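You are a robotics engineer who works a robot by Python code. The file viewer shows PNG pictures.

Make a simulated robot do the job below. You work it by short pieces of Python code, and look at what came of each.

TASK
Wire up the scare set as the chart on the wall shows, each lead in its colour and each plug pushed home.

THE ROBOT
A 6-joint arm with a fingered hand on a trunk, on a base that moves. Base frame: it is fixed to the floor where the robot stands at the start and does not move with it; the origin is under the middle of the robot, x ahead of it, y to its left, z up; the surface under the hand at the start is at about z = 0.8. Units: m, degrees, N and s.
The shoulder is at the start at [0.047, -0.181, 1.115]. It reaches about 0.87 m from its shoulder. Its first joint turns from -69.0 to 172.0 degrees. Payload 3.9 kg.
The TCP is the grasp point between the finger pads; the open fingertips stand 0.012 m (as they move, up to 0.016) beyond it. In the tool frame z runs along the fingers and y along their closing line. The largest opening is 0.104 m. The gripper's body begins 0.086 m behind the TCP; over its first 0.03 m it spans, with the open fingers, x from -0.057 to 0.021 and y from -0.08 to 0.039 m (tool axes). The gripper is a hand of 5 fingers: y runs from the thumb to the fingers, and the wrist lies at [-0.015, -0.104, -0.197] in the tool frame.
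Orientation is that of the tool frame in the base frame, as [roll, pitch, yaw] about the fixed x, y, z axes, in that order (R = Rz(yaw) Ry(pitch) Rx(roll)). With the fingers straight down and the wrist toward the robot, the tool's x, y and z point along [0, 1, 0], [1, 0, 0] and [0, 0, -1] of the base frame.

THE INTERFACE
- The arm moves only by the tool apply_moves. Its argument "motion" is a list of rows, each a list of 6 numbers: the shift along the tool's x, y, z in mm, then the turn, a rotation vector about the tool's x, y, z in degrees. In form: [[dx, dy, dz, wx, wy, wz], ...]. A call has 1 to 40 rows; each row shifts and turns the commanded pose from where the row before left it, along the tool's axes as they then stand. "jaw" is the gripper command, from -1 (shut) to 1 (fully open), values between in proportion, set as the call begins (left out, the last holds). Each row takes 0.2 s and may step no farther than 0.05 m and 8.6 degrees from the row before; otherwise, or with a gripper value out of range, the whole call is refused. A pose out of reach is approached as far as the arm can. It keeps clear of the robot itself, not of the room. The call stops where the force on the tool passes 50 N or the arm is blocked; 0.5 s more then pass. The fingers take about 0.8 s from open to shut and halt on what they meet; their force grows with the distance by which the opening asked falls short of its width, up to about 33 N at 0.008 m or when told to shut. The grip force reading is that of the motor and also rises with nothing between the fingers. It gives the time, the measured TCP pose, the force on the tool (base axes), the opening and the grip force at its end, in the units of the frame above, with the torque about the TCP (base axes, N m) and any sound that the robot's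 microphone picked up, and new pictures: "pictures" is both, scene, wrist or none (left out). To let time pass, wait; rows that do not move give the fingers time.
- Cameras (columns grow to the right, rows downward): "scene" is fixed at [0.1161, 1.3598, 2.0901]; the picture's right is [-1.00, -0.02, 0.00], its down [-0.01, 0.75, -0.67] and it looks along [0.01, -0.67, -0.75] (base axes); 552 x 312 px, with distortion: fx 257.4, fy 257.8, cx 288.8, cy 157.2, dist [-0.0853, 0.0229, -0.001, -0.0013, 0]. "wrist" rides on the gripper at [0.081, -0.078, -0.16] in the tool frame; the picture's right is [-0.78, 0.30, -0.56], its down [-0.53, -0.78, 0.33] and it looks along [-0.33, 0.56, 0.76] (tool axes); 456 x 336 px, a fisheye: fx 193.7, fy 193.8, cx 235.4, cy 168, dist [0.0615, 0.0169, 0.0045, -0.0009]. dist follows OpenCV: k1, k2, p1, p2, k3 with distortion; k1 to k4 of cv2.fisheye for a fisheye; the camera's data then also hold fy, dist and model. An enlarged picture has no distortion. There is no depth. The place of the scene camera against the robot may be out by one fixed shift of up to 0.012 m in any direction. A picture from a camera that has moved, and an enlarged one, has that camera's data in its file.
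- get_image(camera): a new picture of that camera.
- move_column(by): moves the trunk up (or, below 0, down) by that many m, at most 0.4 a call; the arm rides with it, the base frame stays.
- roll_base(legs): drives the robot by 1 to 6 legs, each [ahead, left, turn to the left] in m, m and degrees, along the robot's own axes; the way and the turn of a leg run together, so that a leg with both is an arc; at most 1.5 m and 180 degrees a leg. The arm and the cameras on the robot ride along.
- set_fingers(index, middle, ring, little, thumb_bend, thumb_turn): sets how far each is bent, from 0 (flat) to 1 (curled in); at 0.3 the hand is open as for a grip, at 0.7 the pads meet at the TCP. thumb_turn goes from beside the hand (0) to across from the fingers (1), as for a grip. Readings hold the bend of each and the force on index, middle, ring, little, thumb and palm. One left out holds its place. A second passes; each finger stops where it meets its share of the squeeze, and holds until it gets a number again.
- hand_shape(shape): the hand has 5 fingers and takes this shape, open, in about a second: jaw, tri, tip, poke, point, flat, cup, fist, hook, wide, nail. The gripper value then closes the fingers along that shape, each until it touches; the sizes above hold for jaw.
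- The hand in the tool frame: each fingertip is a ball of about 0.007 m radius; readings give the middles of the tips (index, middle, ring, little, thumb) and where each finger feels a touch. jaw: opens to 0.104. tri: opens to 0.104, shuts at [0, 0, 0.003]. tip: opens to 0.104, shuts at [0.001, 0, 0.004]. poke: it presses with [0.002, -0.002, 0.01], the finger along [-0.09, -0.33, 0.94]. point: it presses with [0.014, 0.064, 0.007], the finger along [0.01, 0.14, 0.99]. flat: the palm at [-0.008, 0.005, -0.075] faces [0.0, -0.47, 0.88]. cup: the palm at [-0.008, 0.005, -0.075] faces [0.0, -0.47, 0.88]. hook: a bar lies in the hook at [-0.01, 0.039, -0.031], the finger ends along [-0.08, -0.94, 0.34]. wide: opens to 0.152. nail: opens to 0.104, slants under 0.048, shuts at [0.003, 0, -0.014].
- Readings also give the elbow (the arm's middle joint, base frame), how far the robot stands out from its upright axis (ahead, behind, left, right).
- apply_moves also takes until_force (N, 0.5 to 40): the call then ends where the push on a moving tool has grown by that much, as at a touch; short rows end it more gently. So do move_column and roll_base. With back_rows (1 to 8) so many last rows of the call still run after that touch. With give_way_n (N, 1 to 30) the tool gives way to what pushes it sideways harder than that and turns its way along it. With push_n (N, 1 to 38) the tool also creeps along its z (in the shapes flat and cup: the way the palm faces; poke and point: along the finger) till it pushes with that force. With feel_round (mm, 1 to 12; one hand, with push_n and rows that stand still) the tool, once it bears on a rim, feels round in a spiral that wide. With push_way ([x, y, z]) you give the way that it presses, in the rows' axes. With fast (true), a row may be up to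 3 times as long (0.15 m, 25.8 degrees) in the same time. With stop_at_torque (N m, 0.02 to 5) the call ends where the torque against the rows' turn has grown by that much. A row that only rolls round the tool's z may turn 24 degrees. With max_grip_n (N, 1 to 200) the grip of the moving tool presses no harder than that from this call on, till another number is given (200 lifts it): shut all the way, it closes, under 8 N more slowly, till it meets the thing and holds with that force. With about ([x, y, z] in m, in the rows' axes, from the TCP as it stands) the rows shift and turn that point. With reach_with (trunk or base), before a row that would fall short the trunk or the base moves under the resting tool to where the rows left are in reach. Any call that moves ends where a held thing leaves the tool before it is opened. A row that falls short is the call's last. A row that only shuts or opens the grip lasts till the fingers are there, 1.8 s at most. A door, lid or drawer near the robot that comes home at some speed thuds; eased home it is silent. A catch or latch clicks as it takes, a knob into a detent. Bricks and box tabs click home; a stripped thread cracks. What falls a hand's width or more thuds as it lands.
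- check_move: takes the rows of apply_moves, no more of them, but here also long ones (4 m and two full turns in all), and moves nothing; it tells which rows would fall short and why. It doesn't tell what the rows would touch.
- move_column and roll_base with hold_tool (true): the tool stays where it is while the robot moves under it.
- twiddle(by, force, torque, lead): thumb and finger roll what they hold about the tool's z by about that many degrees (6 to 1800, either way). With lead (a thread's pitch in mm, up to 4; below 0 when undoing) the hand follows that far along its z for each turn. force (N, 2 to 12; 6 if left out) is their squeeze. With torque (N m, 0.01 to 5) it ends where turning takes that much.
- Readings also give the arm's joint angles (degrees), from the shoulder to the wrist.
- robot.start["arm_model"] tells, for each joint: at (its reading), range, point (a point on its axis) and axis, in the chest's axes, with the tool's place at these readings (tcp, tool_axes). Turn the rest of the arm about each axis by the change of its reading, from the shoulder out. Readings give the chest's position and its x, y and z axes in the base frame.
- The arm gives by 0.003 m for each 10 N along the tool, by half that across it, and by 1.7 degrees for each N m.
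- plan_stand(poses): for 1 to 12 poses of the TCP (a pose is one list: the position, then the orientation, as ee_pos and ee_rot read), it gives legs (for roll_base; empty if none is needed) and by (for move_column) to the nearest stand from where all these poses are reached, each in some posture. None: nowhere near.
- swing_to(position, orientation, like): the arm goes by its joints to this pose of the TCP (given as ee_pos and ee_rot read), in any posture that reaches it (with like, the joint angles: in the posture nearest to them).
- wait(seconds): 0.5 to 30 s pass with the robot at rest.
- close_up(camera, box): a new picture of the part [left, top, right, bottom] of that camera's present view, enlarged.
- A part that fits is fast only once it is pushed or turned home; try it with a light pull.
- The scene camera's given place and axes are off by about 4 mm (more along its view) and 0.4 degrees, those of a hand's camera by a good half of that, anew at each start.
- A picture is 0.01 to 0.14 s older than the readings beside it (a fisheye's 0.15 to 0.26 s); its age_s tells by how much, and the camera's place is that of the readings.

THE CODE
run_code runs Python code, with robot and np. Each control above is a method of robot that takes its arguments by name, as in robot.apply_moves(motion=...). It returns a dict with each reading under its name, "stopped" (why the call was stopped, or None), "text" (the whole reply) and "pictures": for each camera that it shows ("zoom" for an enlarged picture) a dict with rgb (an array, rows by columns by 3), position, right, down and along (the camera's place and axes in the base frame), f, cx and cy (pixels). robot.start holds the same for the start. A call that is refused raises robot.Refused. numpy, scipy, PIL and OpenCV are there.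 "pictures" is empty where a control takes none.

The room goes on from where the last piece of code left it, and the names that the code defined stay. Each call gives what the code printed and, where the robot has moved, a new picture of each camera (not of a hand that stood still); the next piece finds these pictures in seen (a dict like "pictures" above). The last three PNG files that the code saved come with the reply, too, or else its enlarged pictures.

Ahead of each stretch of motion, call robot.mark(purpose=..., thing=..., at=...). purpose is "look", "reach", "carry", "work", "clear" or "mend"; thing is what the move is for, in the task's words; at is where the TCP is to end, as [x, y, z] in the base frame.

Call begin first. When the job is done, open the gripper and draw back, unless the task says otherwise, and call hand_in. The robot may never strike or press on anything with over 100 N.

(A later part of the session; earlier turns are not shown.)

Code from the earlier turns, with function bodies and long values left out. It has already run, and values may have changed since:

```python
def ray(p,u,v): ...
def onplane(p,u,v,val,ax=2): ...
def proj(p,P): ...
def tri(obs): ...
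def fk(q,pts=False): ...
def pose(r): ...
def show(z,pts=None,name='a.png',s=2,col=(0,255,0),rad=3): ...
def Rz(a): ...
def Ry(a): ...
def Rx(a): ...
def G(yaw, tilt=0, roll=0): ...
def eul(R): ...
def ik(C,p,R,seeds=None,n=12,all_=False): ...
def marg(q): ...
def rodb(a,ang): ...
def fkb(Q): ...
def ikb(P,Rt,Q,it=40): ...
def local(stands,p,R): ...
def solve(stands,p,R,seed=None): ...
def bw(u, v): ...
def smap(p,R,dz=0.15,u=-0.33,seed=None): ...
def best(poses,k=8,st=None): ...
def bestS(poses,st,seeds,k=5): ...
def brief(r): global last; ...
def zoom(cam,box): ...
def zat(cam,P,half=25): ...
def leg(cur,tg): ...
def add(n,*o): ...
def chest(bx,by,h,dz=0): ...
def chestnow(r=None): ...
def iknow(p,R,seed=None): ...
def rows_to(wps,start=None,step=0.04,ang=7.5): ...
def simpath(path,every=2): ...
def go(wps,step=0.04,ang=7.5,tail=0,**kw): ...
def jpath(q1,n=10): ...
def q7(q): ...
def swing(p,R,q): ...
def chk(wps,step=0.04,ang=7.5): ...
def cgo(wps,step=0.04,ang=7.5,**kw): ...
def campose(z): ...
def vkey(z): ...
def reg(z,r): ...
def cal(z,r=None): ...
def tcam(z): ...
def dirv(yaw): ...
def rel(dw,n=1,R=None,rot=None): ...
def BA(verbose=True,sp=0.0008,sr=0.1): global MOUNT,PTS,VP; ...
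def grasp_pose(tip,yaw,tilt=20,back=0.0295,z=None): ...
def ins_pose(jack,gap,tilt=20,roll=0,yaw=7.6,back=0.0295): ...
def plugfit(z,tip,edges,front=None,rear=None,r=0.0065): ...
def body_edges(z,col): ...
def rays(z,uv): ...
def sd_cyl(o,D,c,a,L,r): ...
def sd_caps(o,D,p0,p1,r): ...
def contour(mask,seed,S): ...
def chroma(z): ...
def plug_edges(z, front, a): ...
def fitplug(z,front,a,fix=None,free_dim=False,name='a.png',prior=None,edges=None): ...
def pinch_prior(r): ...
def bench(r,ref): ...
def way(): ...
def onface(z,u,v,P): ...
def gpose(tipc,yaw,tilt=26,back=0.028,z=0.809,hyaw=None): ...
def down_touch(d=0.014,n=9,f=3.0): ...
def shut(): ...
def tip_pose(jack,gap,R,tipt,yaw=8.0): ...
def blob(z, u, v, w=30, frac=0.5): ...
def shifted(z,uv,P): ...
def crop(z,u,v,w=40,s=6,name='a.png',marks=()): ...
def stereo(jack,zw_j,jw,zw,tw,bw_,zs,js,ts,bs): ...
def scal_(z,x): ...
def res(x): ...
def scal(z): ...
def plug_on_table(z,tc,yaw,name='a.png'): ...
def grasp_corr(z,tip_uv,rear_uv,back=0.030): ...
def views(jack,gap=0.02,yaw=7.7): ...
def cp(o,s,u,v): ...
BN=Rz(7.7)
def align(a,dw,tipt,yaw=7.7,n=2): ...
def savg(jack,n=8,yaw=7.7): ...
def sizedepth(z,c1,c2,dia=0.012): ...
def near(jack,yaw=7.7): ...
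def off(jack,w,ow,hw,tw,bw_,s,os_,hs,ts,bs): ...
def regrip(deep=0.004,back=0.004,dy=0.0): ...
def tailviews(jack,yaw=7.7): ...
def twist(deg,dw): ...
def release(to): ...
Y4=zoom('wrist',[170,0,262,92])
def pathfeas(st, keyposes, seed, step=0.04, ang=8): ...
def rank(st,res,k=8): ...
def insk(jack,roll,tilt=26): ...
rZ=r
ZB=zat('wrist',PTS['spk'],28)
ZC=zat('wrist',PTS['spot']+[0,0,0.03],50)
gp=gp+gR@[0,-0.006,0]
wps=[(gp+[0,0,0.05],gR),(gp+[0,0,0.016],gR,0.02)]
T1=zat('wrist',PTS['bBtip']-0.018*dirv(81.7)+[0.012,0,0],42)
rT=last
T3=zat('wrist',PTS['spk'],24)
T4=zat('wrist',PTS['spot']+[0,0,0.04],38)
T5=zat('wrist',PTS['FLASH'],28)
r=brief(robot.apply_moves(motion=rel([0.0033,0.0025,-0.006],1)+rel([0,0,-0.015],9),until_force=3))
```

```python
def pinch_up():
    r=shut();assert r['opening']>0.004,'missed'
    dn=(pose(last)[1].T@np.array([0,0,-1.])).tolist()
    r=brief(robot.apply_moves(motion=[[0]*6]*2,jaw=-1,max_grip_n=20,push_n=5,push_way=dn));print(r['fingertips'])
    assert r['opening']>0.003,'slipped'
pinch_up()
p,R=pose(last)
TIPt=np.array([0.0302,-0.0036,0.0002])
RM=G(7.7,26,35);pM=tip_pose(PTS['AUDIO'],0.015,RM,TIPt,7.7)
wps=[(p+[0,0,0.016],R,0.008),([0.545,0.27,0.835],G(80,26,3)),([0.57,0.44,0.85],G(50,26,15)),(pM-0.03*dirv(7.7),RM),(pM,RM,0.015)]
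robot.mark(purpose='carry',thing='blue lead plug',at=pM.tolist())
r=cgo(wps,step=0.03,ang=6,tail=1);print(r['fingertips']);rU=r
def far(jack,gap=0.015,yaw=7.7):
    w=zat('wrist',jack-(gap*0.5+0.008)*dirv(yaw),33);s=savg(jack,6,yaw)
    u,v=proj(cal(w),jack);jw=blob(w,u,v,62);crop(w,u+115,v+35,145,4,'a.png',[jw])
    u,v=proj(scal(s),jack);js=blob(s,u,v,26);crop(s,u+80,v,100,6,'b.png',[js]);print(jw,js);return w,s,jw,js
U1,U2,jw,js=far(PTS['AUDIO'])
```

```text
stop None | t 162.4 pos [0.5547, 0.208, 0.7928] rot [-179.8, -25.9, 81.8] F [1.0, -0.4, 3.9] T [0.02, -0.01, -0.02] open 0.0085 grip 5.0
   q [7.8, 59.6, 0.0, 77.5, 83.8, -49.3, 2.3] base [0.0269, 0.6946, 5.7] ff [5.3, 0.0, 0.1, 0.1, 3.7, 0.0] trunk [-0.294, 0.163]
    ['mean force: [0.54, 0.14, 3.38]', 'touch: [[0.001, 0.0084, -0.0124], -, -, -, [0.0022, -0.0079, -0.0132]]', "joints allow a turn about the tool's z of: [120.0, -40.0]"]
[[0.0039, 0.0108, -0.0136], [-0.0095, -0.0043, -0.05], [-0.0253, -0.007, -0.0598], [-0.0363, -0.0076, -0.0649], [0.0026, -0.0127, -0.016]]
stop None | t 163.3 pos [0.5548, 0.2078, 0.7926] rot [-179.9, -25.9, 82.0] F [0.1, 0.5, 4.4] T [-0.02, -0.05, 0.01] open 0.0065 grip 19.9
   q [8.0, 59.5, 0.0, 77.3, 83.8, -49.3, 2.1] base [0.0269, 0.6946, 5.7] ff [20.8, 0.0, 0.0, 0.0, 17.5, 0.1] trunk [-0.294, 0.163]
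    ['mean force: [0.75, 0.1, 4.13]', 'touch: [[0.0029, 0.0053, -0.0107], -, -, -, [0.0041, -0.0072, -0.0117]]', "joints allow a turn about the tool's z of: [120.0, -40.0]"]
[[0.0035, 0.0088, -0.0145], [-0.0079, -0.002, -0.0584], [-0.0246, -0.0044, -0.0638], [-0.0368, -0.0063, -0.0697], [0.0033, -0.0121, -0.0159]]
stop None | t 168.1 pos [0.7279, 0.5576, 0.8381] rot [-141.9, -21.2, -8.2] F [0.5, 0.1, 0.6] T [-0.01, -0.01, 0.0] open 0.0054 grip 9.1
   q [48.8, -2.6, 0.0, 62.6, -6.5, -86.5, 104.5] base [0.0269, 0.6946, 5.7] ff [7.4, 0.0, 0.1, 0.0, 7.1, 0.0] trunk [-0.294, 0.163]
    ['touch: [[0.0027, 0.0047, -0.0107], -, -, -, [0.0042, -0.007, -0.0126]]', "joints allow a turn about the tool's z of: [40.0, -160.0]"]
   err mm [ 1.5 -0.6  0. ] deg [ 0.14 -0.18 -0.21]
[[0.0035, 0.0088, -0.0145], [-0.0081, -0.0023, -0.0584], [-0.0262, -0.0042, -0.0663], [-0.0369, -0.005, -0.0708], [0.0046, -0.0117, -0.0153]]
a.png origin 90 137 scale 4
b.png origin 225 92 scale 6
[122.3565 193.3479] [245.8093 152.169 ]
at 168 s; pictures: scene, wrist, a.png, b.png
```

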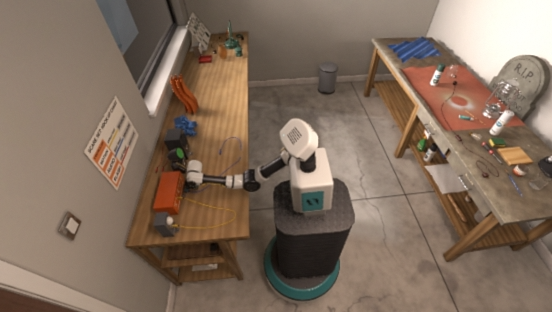

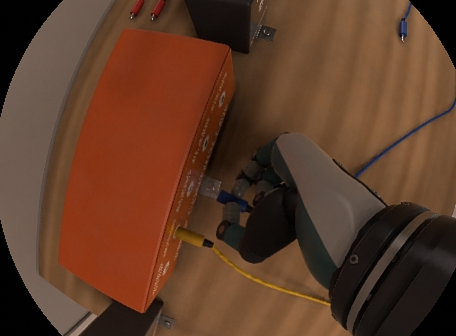

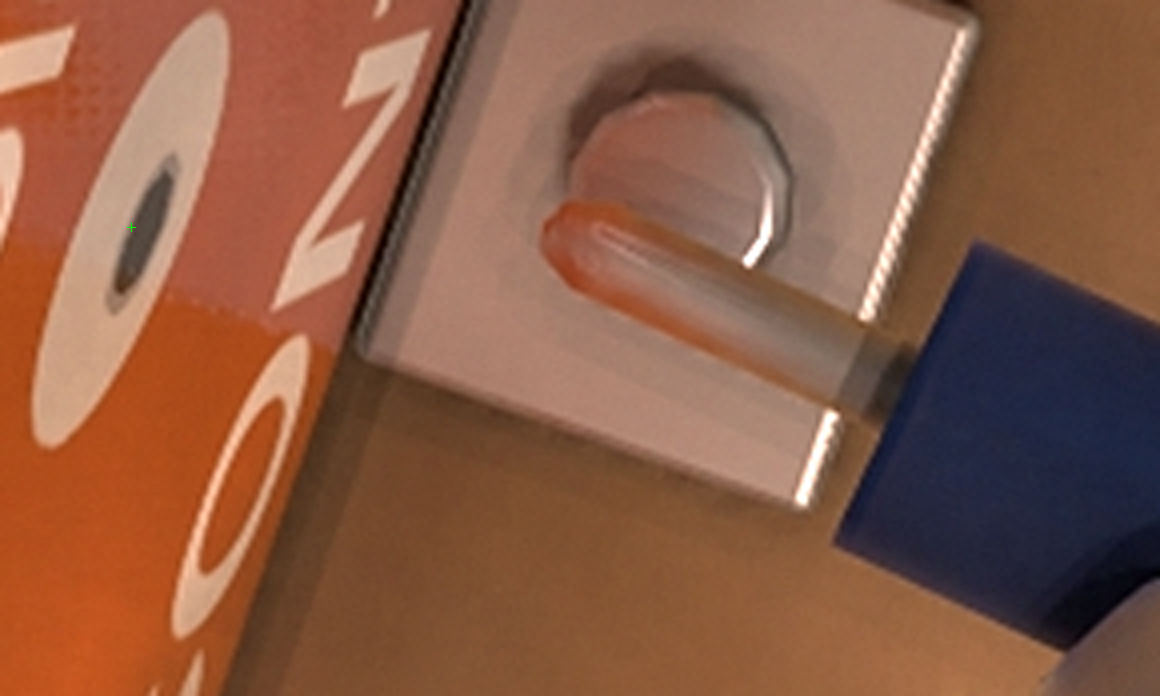

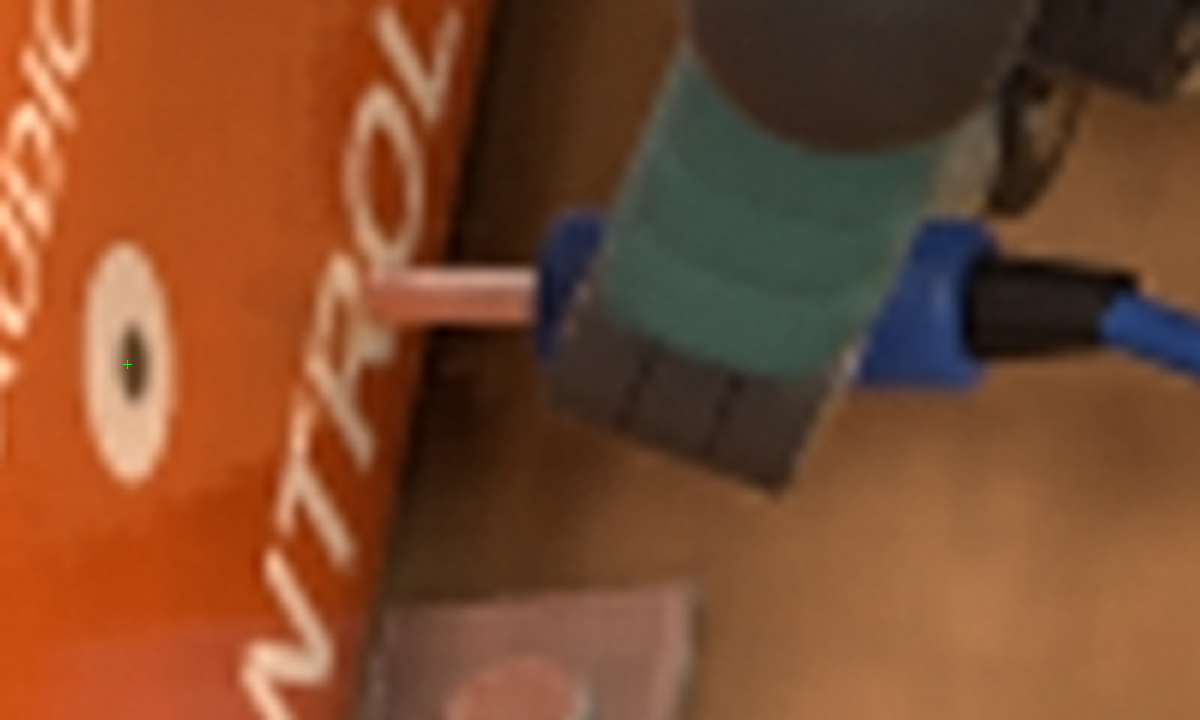

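```python
Jk,T,a=stereo(PTS['AUDIO'],U1,jw,U1,cp((90,137),4,542,228),cp((90,137),4,903,390),scal(U2),js,cp((225,92),6,350,294),cp((225,92),6,965,306))
```

```text
jack-tip (bench, mm) [13.63  4.74  0.8 ] res [0.0001, 0.0001] axis yaw,pitch 2.6 3.8
tip in tool [ 0.0306 -0.0004 -0.0014] axis in tool [0.9382 0.0343 0.3444]
at 168 s; pictures: none, as the robot has not moved
```

```python
r=brief(robot.apply_moves(motion=rel(BN@[0.0105,0.0048,0.0008],3)+[[0]*6]));rV=r
V1,V2=near(PTS['AUDIO'])
```

```text
stop None | t 169.0 pos [0.7366, 0.5624, 0.8392] rot [-142.0, -21.2, -8.1] F [-0.1, -0.4, 0.0] T [0.01, 0.02, 0.0] open 0.0054 grip 9.0
   q [51.1, -3.1, 0.0, 58.6, -7.0, -84.8, 105.0] base [0.0269, 0.6946, 5.7] ff [7.4, 0.0, 0.1, 0.0, 7.1, 0.0] trunk [-0.294, 0.163]
    ['touch: [[0.0026, 0.0041, -0.0104], -, -, -, [0.0041, -0.0068, -0.0115]]', "joints allow a turn about the tool's z of: [30.0, -150.0]"]
a.png origin 90 171 scale 5
b.png origin 220 107 scale 8
at 169 s; pictures: scene, wrist, a.png, b.png
```

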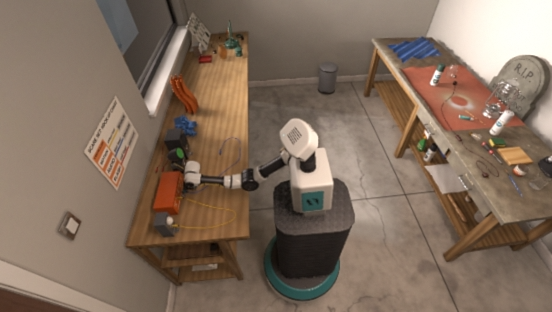

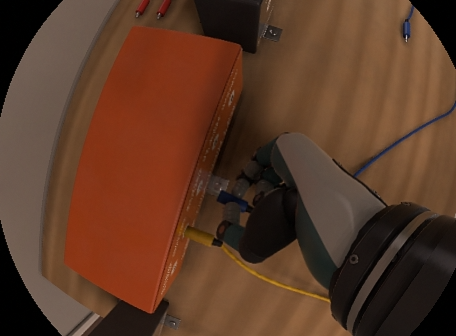

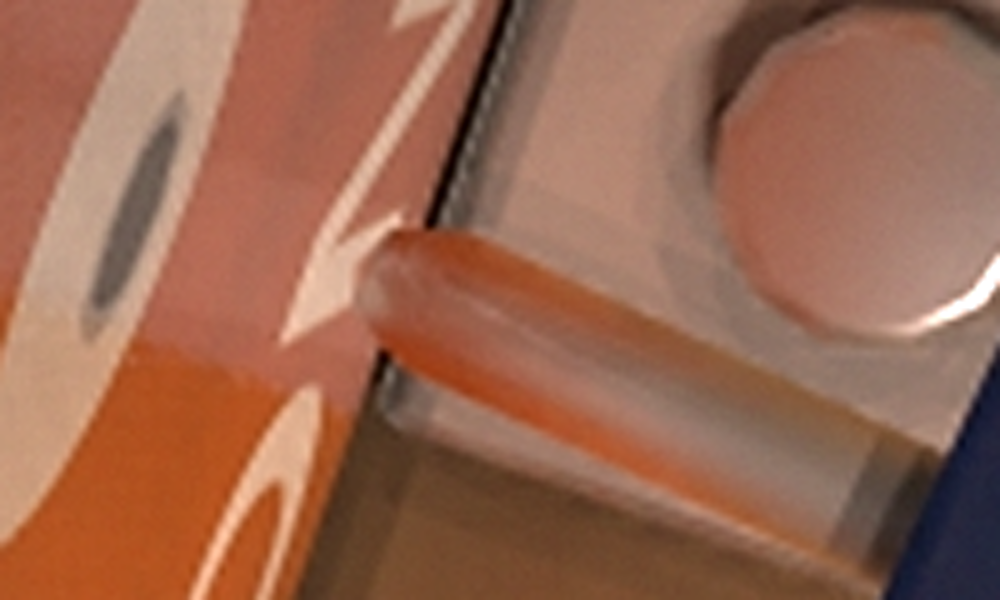

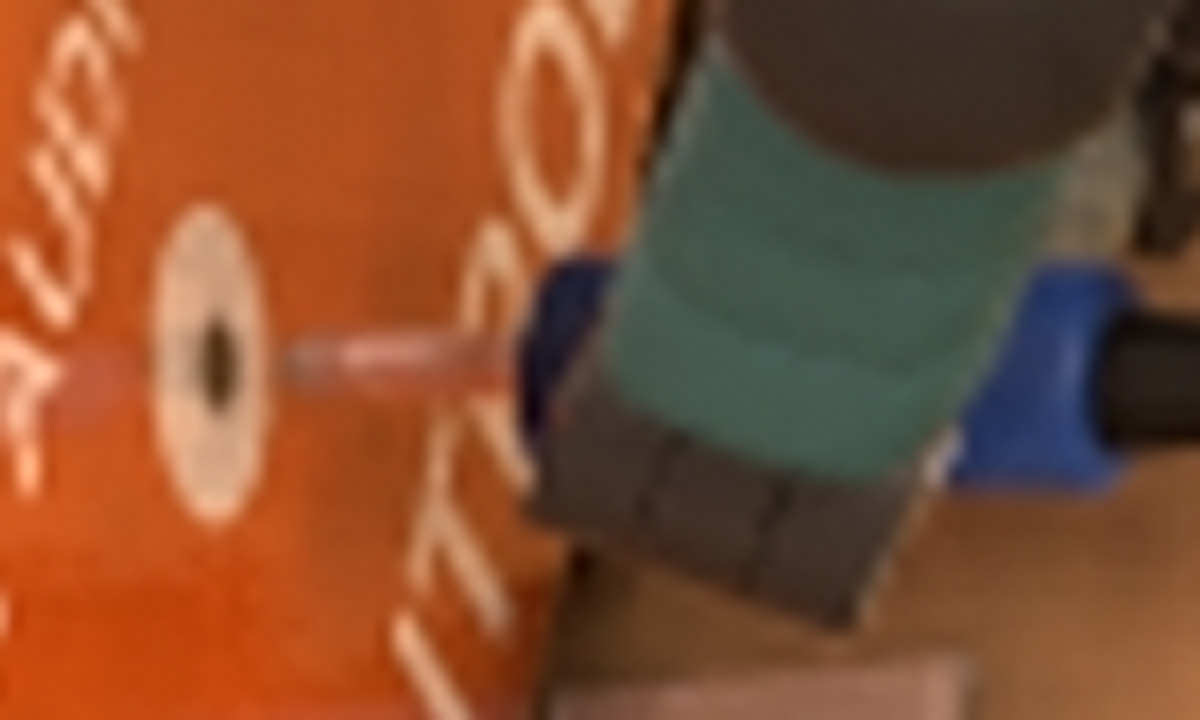

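```python
Jk,T,a=off(PTS['AUDIO'],V1,(90,171),(136,215),(360,272),(912,513),V2,(220,107),(217,364),(275,365),(1100,378))
```

```text
jack-tip (bench, mm) [4.03 0.05 0.34] res [0.0012, 0.0012] axis yaw,pitch 3.1 4.2
tip in tool [ 0.0313 -0.0007 -0.0003] axis in tool [0.9388 0.0228 0.3436]
at 169 s; pictures: none, as the robot has not moved
```

```python
robot.mark(purpose='work',thing='blue plug into AUDIO jack',at=(np.array(last['ee_pos'])+BN@[0.018,0,0]).tolist())
r=brief(robot.apply_moves(motion=rel(BN@[0.0068,0.0,0.0003],4)+rel(BN@[0.004,-0.002,0.0017],3)+rel(BN@[0.003,0,0],2),until_force=4));print(bench(r,rV),r['fingertips'])
V8,V9=tailviews(PTS['AUDIO'])
```

```text
stop stopped in row 8: the force on the tool changed by as much as was asked; the commanded pose now lies on the row's line, as far along as the tool got | t 171.1 pos [0.7464, 0.5632, 0.8404] rot [-142.0, -21.2, -8.1] F [-0.1, -0.5, -1.5] T [0.03, 0.04, 0.0] open 0.0049 grip 19.1
   q [53.1, -3.0, 0.0, 54.8, -6.8, -83.1, 105.3] base [0.027, 0.6946, 5.7] ff [17.1, 0.1, 0.1, 0.0, 15.2, 0.1] trunk [-0.294, 0.163]
    ['touch: [[0.0047, 0.0055, -0.01], -, -, -, [0.0036, -0.0067, -0.0106]]', "joints allow a turn about the tool's z of: [30.0, -150.0]"]
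(array([ 9.8, -0.5,  1.2]), array([-0.2, -0.5, -1.5])) [[0.0044, 0.0079, -0.0134], [-0.0075, -0.002, -0.0578], [-0.0262, -0.0042, -0.0663], [-0.0369, -0.005, -0.0708], [0.0046, -0.0117, -0.0153]]
b.png origin 211 93 scale 7
at 171 s; pictures: scene, wrist, a.png, b.png
```

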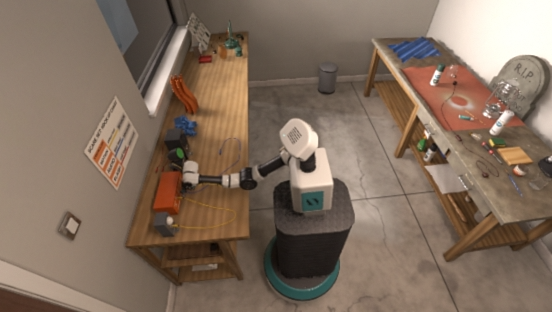

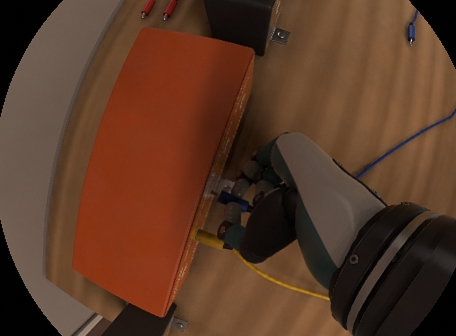

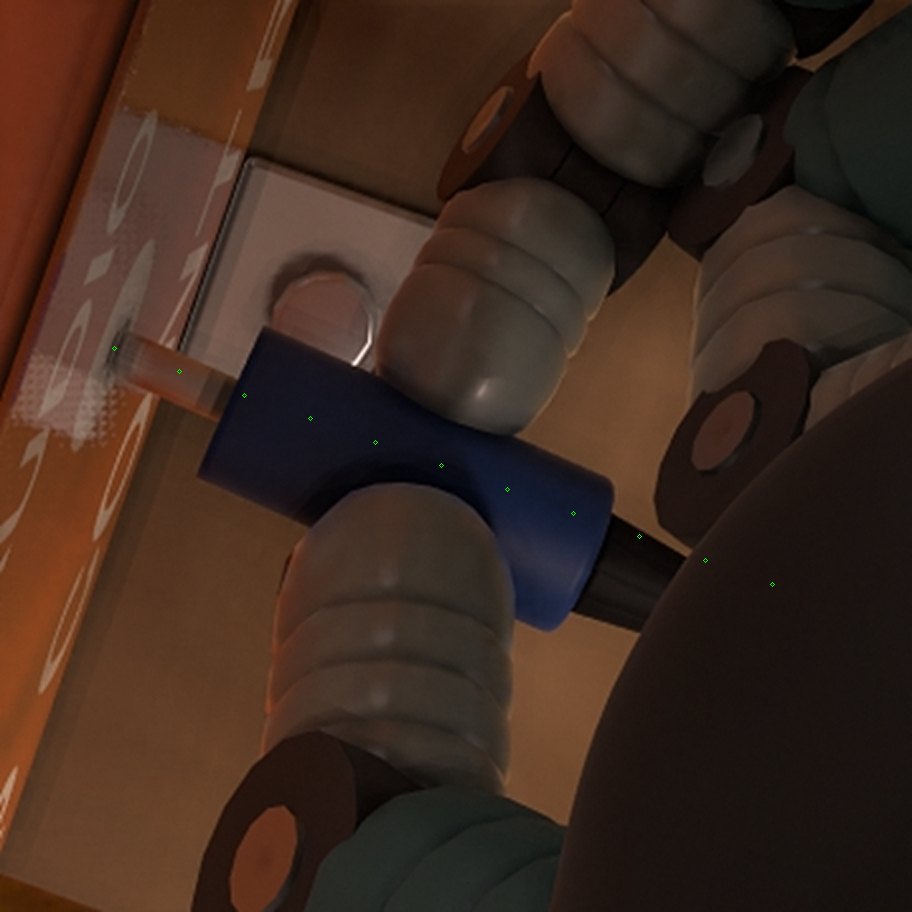

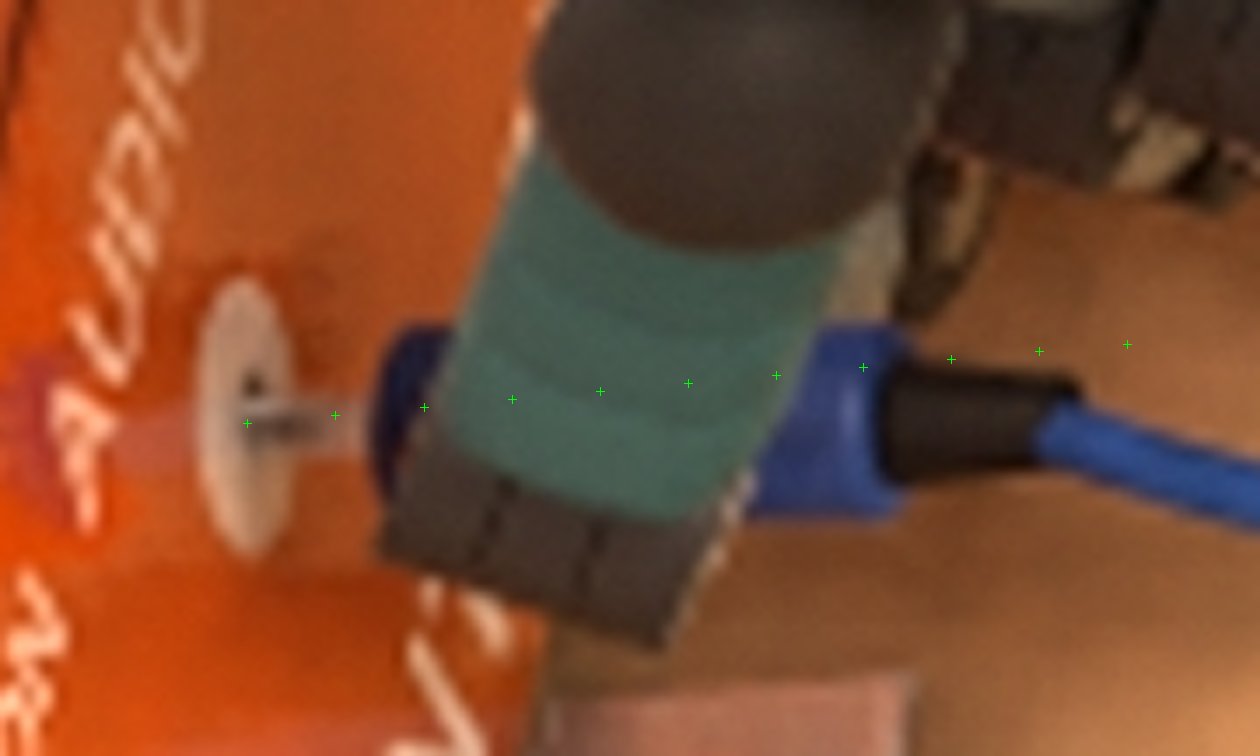

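```python
r=brief(robot.apply_moves(motion=rel(BN@[0.002,-0.001,0.001],2)+rel(BN@[0.005,0,0],4),until_force=9));print(bench(r,rV),r['fingertips'])
V8,V9=tailviews(PTS['AUDIO'])
```

```text
stop None | t 172.8 pos [0.7505, 0.5626, 0.8395] rot [-142.1, -21.0, -8.3] F [-5.5, -3.1, -0.8] T [0.01, -0.03, -0.04] open 0.0053 grip 20.0
   q [54.7, -2.9, 0.0, 52.0, -6.8, -82.0, 105.5] base [0.0268, 0.6946, 5.7] ff [18.0, 0.0, 0.1, 0.1, 14.8, 0.1] trunk [-0.294, 0.163]
    ['touch: [[0.0067, 0.004, -0.01], -, -, -, [0.0033, -0.0067, -0.0091]]', "joints allow a turn about the tool's z of: [20.0, -140.0]"]
(array([13.8, -1.7,  0.3]), array([-5.9, -2.3, -0.8])) [[0.0044, 0.0079, -0.0134], [-0.0075, -0.002, -0.0578], [-0.0245, -0.0038, -0.0659], [-0.0369, -0.005, -0.0708], [0.0029, -0.0121, -0.0152]]
b.png origin 211 93 scale 7
at 173 s; pictures: scene, wrist, a.png, b.png
```

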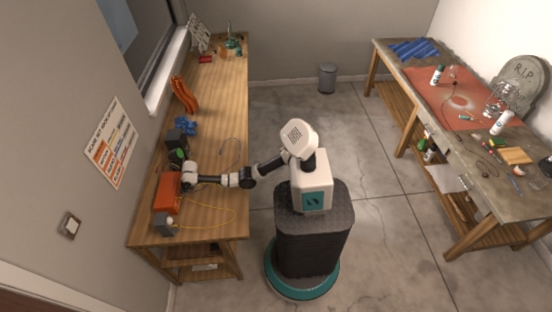

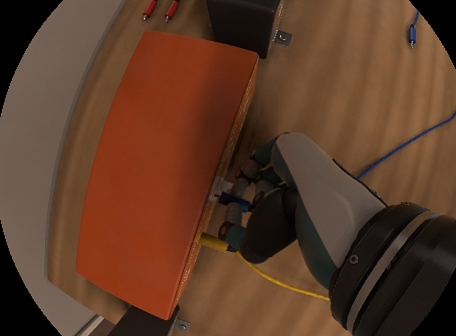

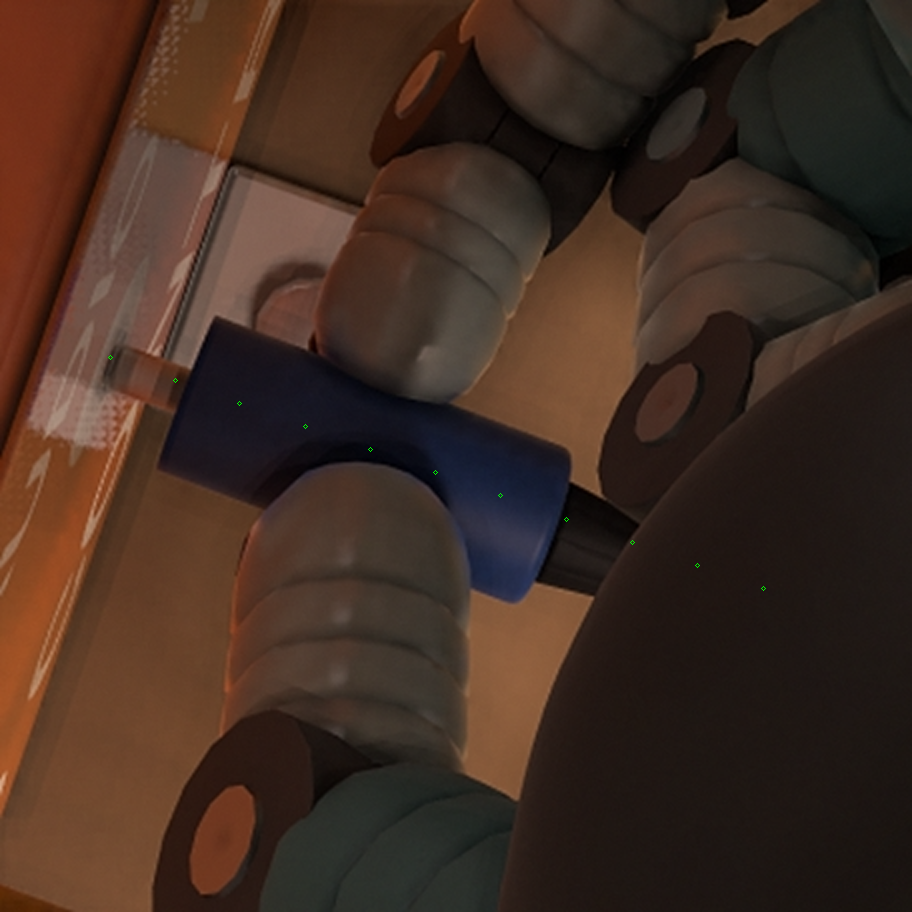

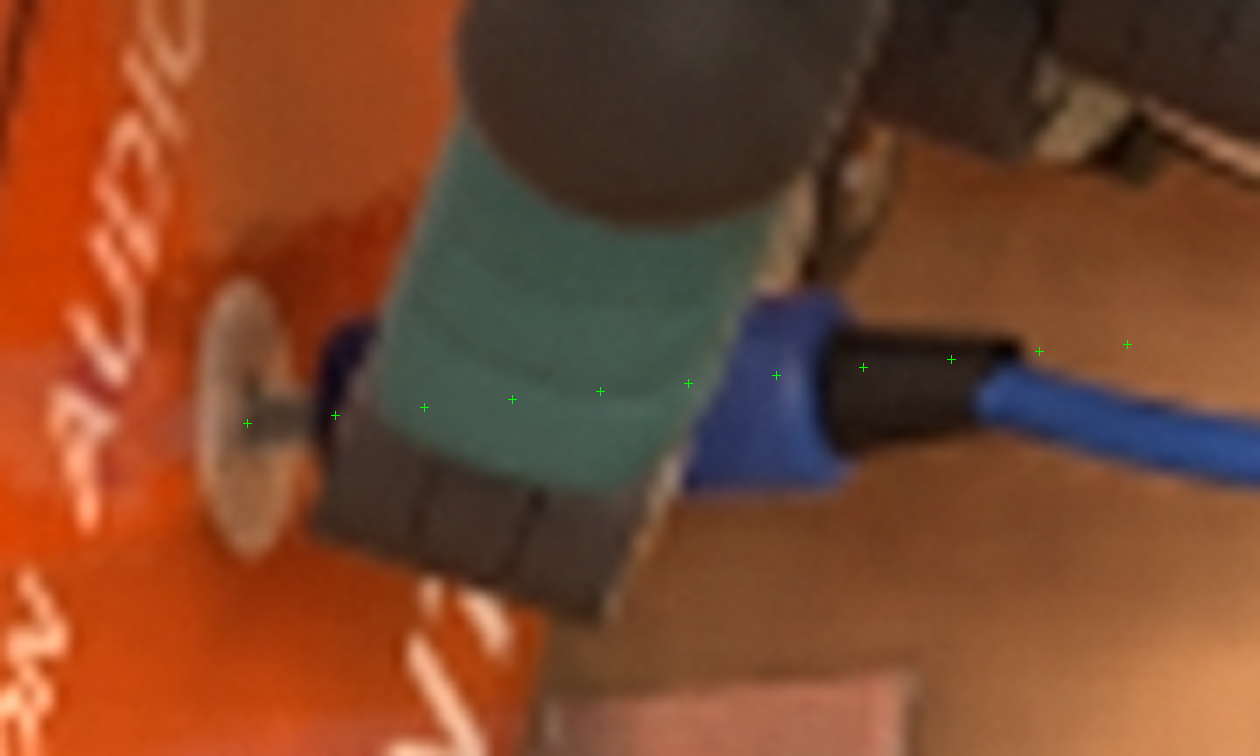

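```python
def regrip2(deep,back,deg=6,dl=0.0):
    brief(robot.apply_moves(motion=rel(BN@[-0.002,0,0],1)+[[0]*6],jaw=-0.68))
    R=pose(last)[1];ax=R.T@BN[:,0];nrm=np.array([-ax[2],0,ax[0]]);nrm/=np.linalg.norm(nrm)
    s=(deep*nrm-back*ax+R.T@(BN@[0,dl,0]))*1000
    brief(robot.apply_moves(motion=[[*map(float,s/2),*map(float,nrm*deg/2)]]*2,about=[0.003,-0.0015,-0.0145]))
    r=brief(robot.apply_moves(motion=[[0]*6]*2,jaw=-1,max_grip_n=200));print(r['fingertips']);return r
r=regrip2(0.003,0.003);rR=r
V8,V9=tailviews(PTS['AUDIO'])
```

```text
stop None | t 174.5 pos [0.7504, 0.5647, 0.8398] rot [-142.0, -21.1, -8.0] F [-0.3, 0.4, 0.1] T [0.02, -0.01, 0.0] open 0.0162 grip 0.1
   q [54.1, -2.9, 0.0, 53.2, -6.7, -82.3, 105.4] base [0.0269, 0.6946, 5.7] ff [0.0, 0.1, 0.0, 0.1, 0.0, 0.0] trunk [-0.294, 0.163]
    ["joints allow a turn about the tool's z of: [30.0, -140.0]"]
stop None | t 176.2 pos [0.7471, 0.5645, 0.8373] rot [-143.3, -17.9, -12.9] F [-0.4, 0.1, 0.2] T [-0.05, -0.02, -0.03] open 0.0162 grip 0.0
   q [56.3, -4.0, 0.0, 49.1, -9.4, -84.7, 111.0] base [0.0269, 0.6946, 5.7] ff [0.0, 0.2, 0.0, 0.0, 0.0, 0.0] trunk [-0.294, 0.163]
    ["joints allow a turn about the tool's z of: [20.0, -150.0]"]
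stop None | t 177.8 pos [0.7473, 0.5646, 0.8373] rot [-143.5, -18.0, -12.7] F [-0.5, 1.1, 0.2] T [0.0, 0.03, 0.03] open 0.0062 grip 32.6
   q [56.4, -4.0, 0.0, 49.0, -9.3, -84.6, 110.9] base [0.0269, 0.6946, 5.7] ff [28.1, 0.0, 0.0, 0.0, 28.7, 0.0] trunk [-0.294, 0.163]
    ['mean force: [-0.16, -0.04, 0.11]', 'touch: [[0.0035, 0.0058, -0.015], -, -, -, [0.004, -0.0063, -0.0137]]', "joints allow a turn about the tool's z of: [20.0, -150.0]"]
[[0.0041, 0.0091, -0.014], [-0.0078, -0.0033, -0.055], [-0.0251, -0.0062, -0.0632], [-0.0349, -0.009, -0.0675], [0.0031, -0.0099, -0.0154]]
b.png origin 211 93 scale 7
at 178 s; pictures: scene, wrist, a.png, b.png
```

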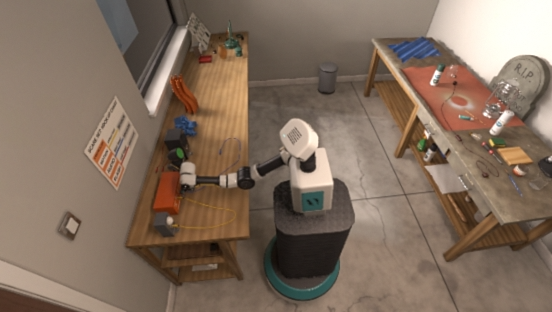

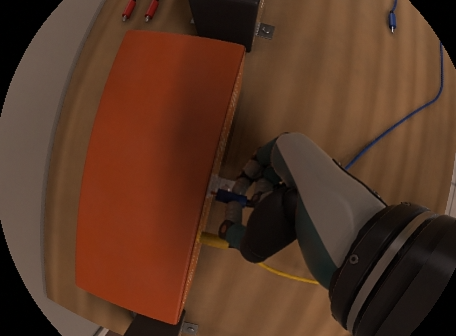

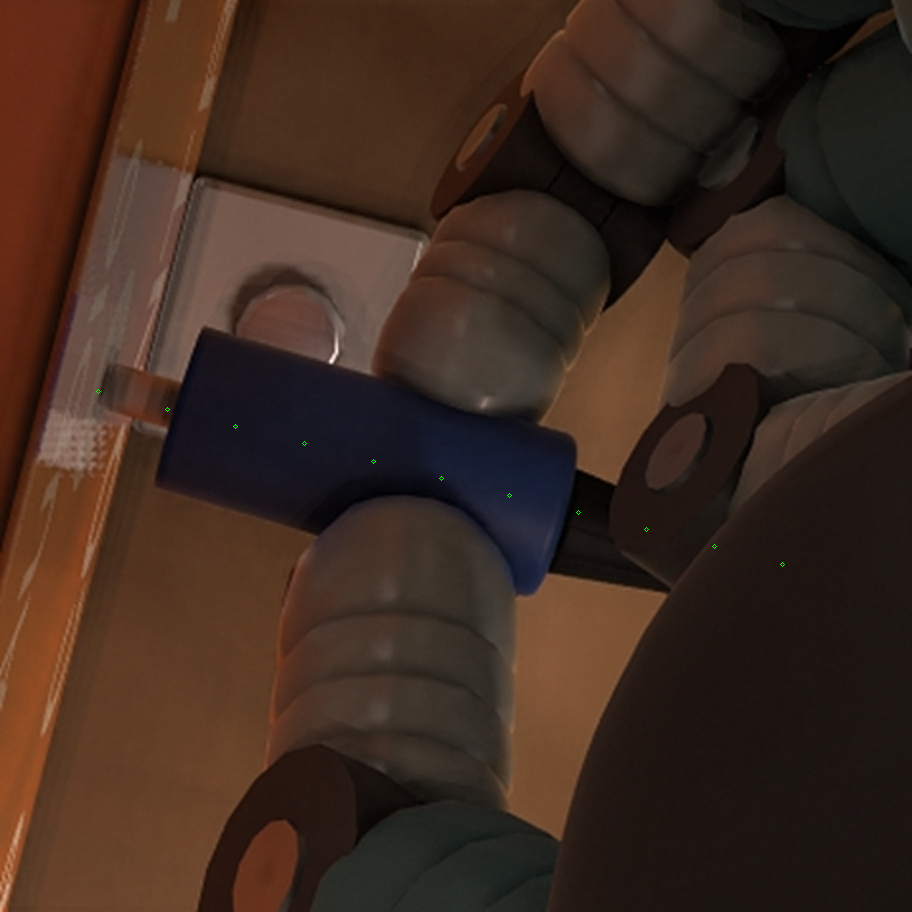

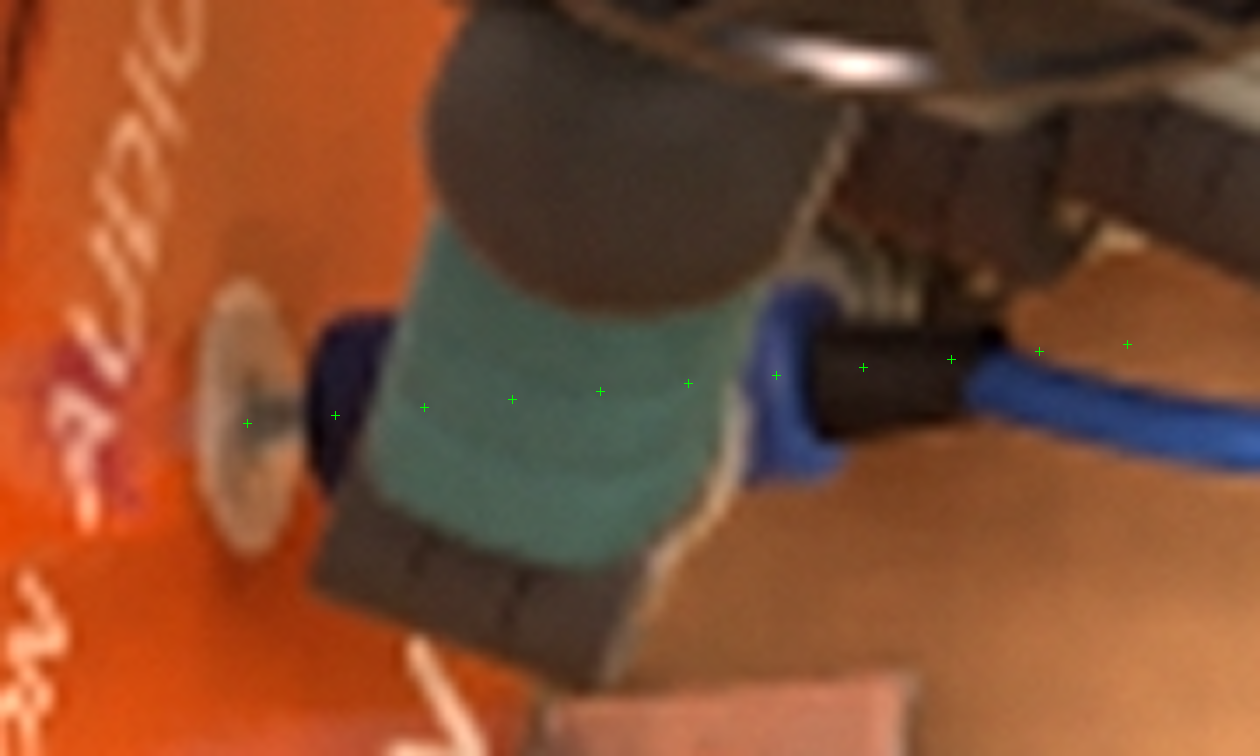

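```python
r=brief(robot.apply_moves(motion=rel(BN@[0.015,0.0022,0.0008],9),until_force=26));print(bench(r,rR),r['fingertips'])
V8,V9=tailviews(PTS['AUDIO'])
```

```text
stop None | t 179.8 pos [0.7556, 0.5665, 0.8384] rot [-143.6, -17.6, -13.1] F [-17.5, -4.4, 0.9] T [0.02, -0.15, -0.15] open 0.0062 grip 33.0
   q [60.1, -3.9, 0.0, 41.4, -9.4, -81.3, 112.0] base [0.0268, 0.6946, 5.7] ff [30.7, 0.0, 0.0, 0.0, 29.9, 0.0] trunk [-0.294, 0.163]
    ['touch: [[0.0025, 0.0067, -0.0142], -, -, -, [0.0009, -0.0048, -0.0145]]', "joints allow a turn about the tool's z of: [10.0, -150.0]", 'heard: snap']
(array([8.5, 0.8, 1.1]), array([-17.9,  -2. ,   0.9])) [[0.0044, 0.0089, -0.0152], [-0.0085, -0.0024, -0.0594], [-0.0262, -0.0042, -0.0648], [-0.0368, -0.0059, -0.0706], [0.0001, -0.0099, -0.0175]]
b.png origin 211 93 scale 7
at 180 s; pictures: scene, wrist, a.png, b.png
```

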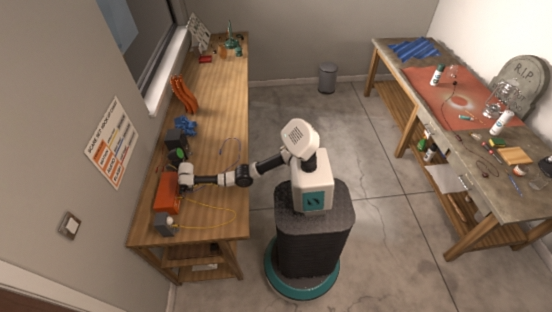

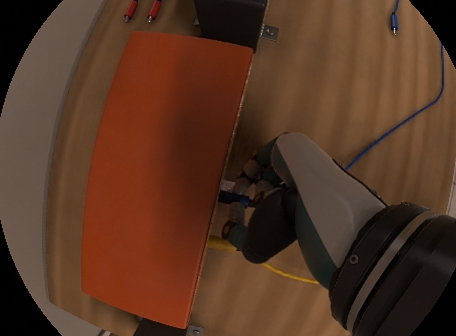

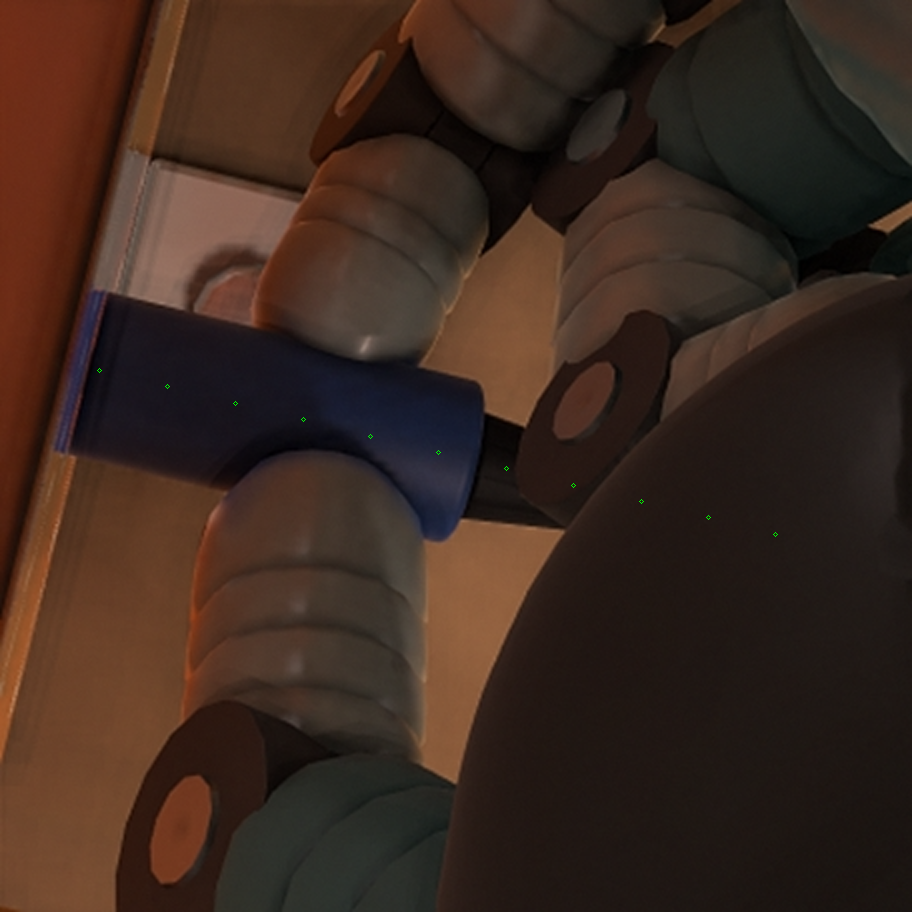

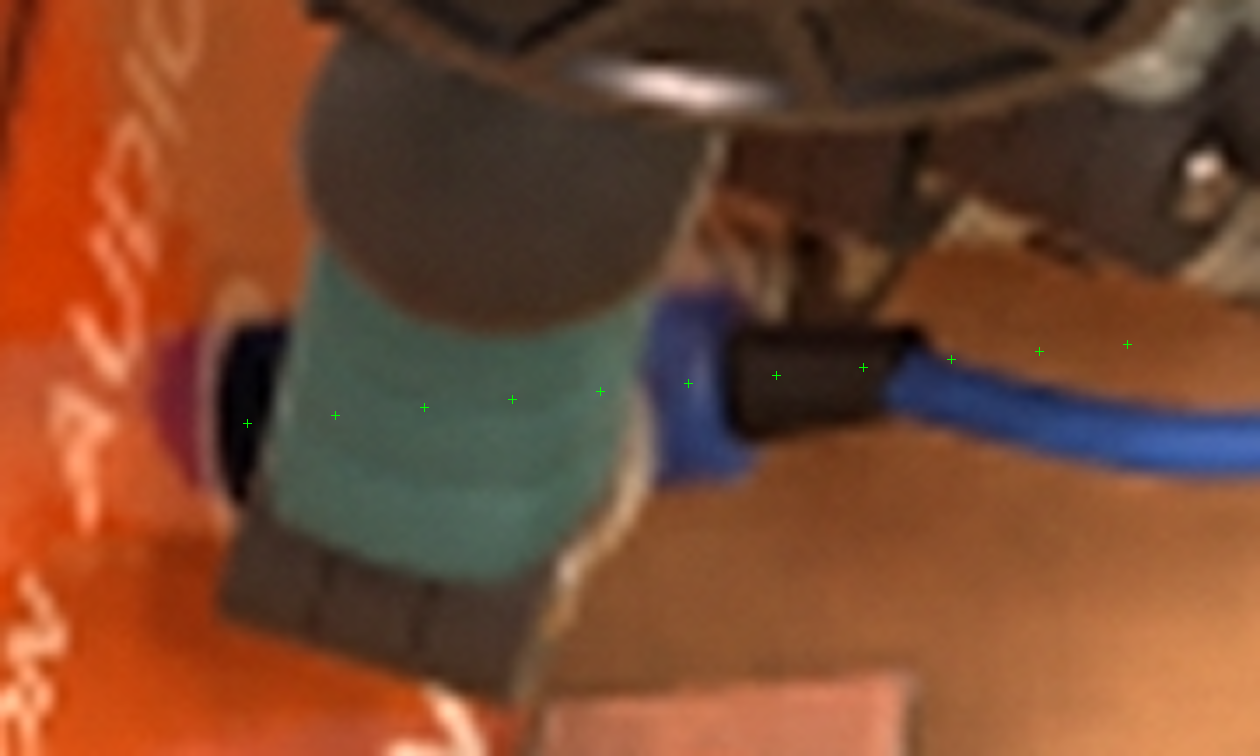

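```python
robot.mark(purpose='work',thing='blue plug in AUDIO jack, light pull',at=(np.array(last['ee_pos'])+BN@[-0.004,0,0]).tolist())
r=brief(robot.apply_moves(motion=rel(BN@[-0.0108,-0.002,-0.0005],4)+[[0]*6]*2));print(bench(r,rR),r['fingertips'])
V8=zat('wrist',PTS['AUDIO']-0.02*dirv(7.7),34);R1=zat('scene',[0.56,0.19,0.806],36);R3=zat('wrist',PTS['bAtip']+[0,-0.02,0],24)
```

```text
stop None | t 181.3 pos [0.7529, 0.5658, 0.837] rot [-143.4, -17.9, -12.7] F [1.1, -0.8, -0.1] T [-0.01, 0.02, 0.06] open 0.0045 grip 32.8
   q [57.8, -3.8, 0.0, 46.2, -9.2, -83.3, 111.1] base [0.027, 0.6946, 5.7] ff [28.9, 0.0, 0.0, 0.0, 29.9, 0.0] trunk [-0.294, 0.163]
    ['mean force: [0.57, -0.59, -0.06]', 'touch: [[0.0044, 0.0058, -0.0143], -, -, -, [0.0038, -0.0064, -0.0141]]', "joints allow a turn about the tool's z of: [20.0, -150.0]"]
(array([ 5.7,  0.4, -0.3]), array([ 1. , -0.9, -0.1])) [[0.0036, 0.0084, -0.0145], [-0.0085, -0.0024, -0.0594], [-0.0262, -0.0042, -0.0648], [-0.0368, -0.0059, -0.0706], [0.0034, -0.0112, -0.0164]]
at 181 s; pictures: scene, wrist, 529_zoom.png, 531_zoom.png, 533_zoom.png
```

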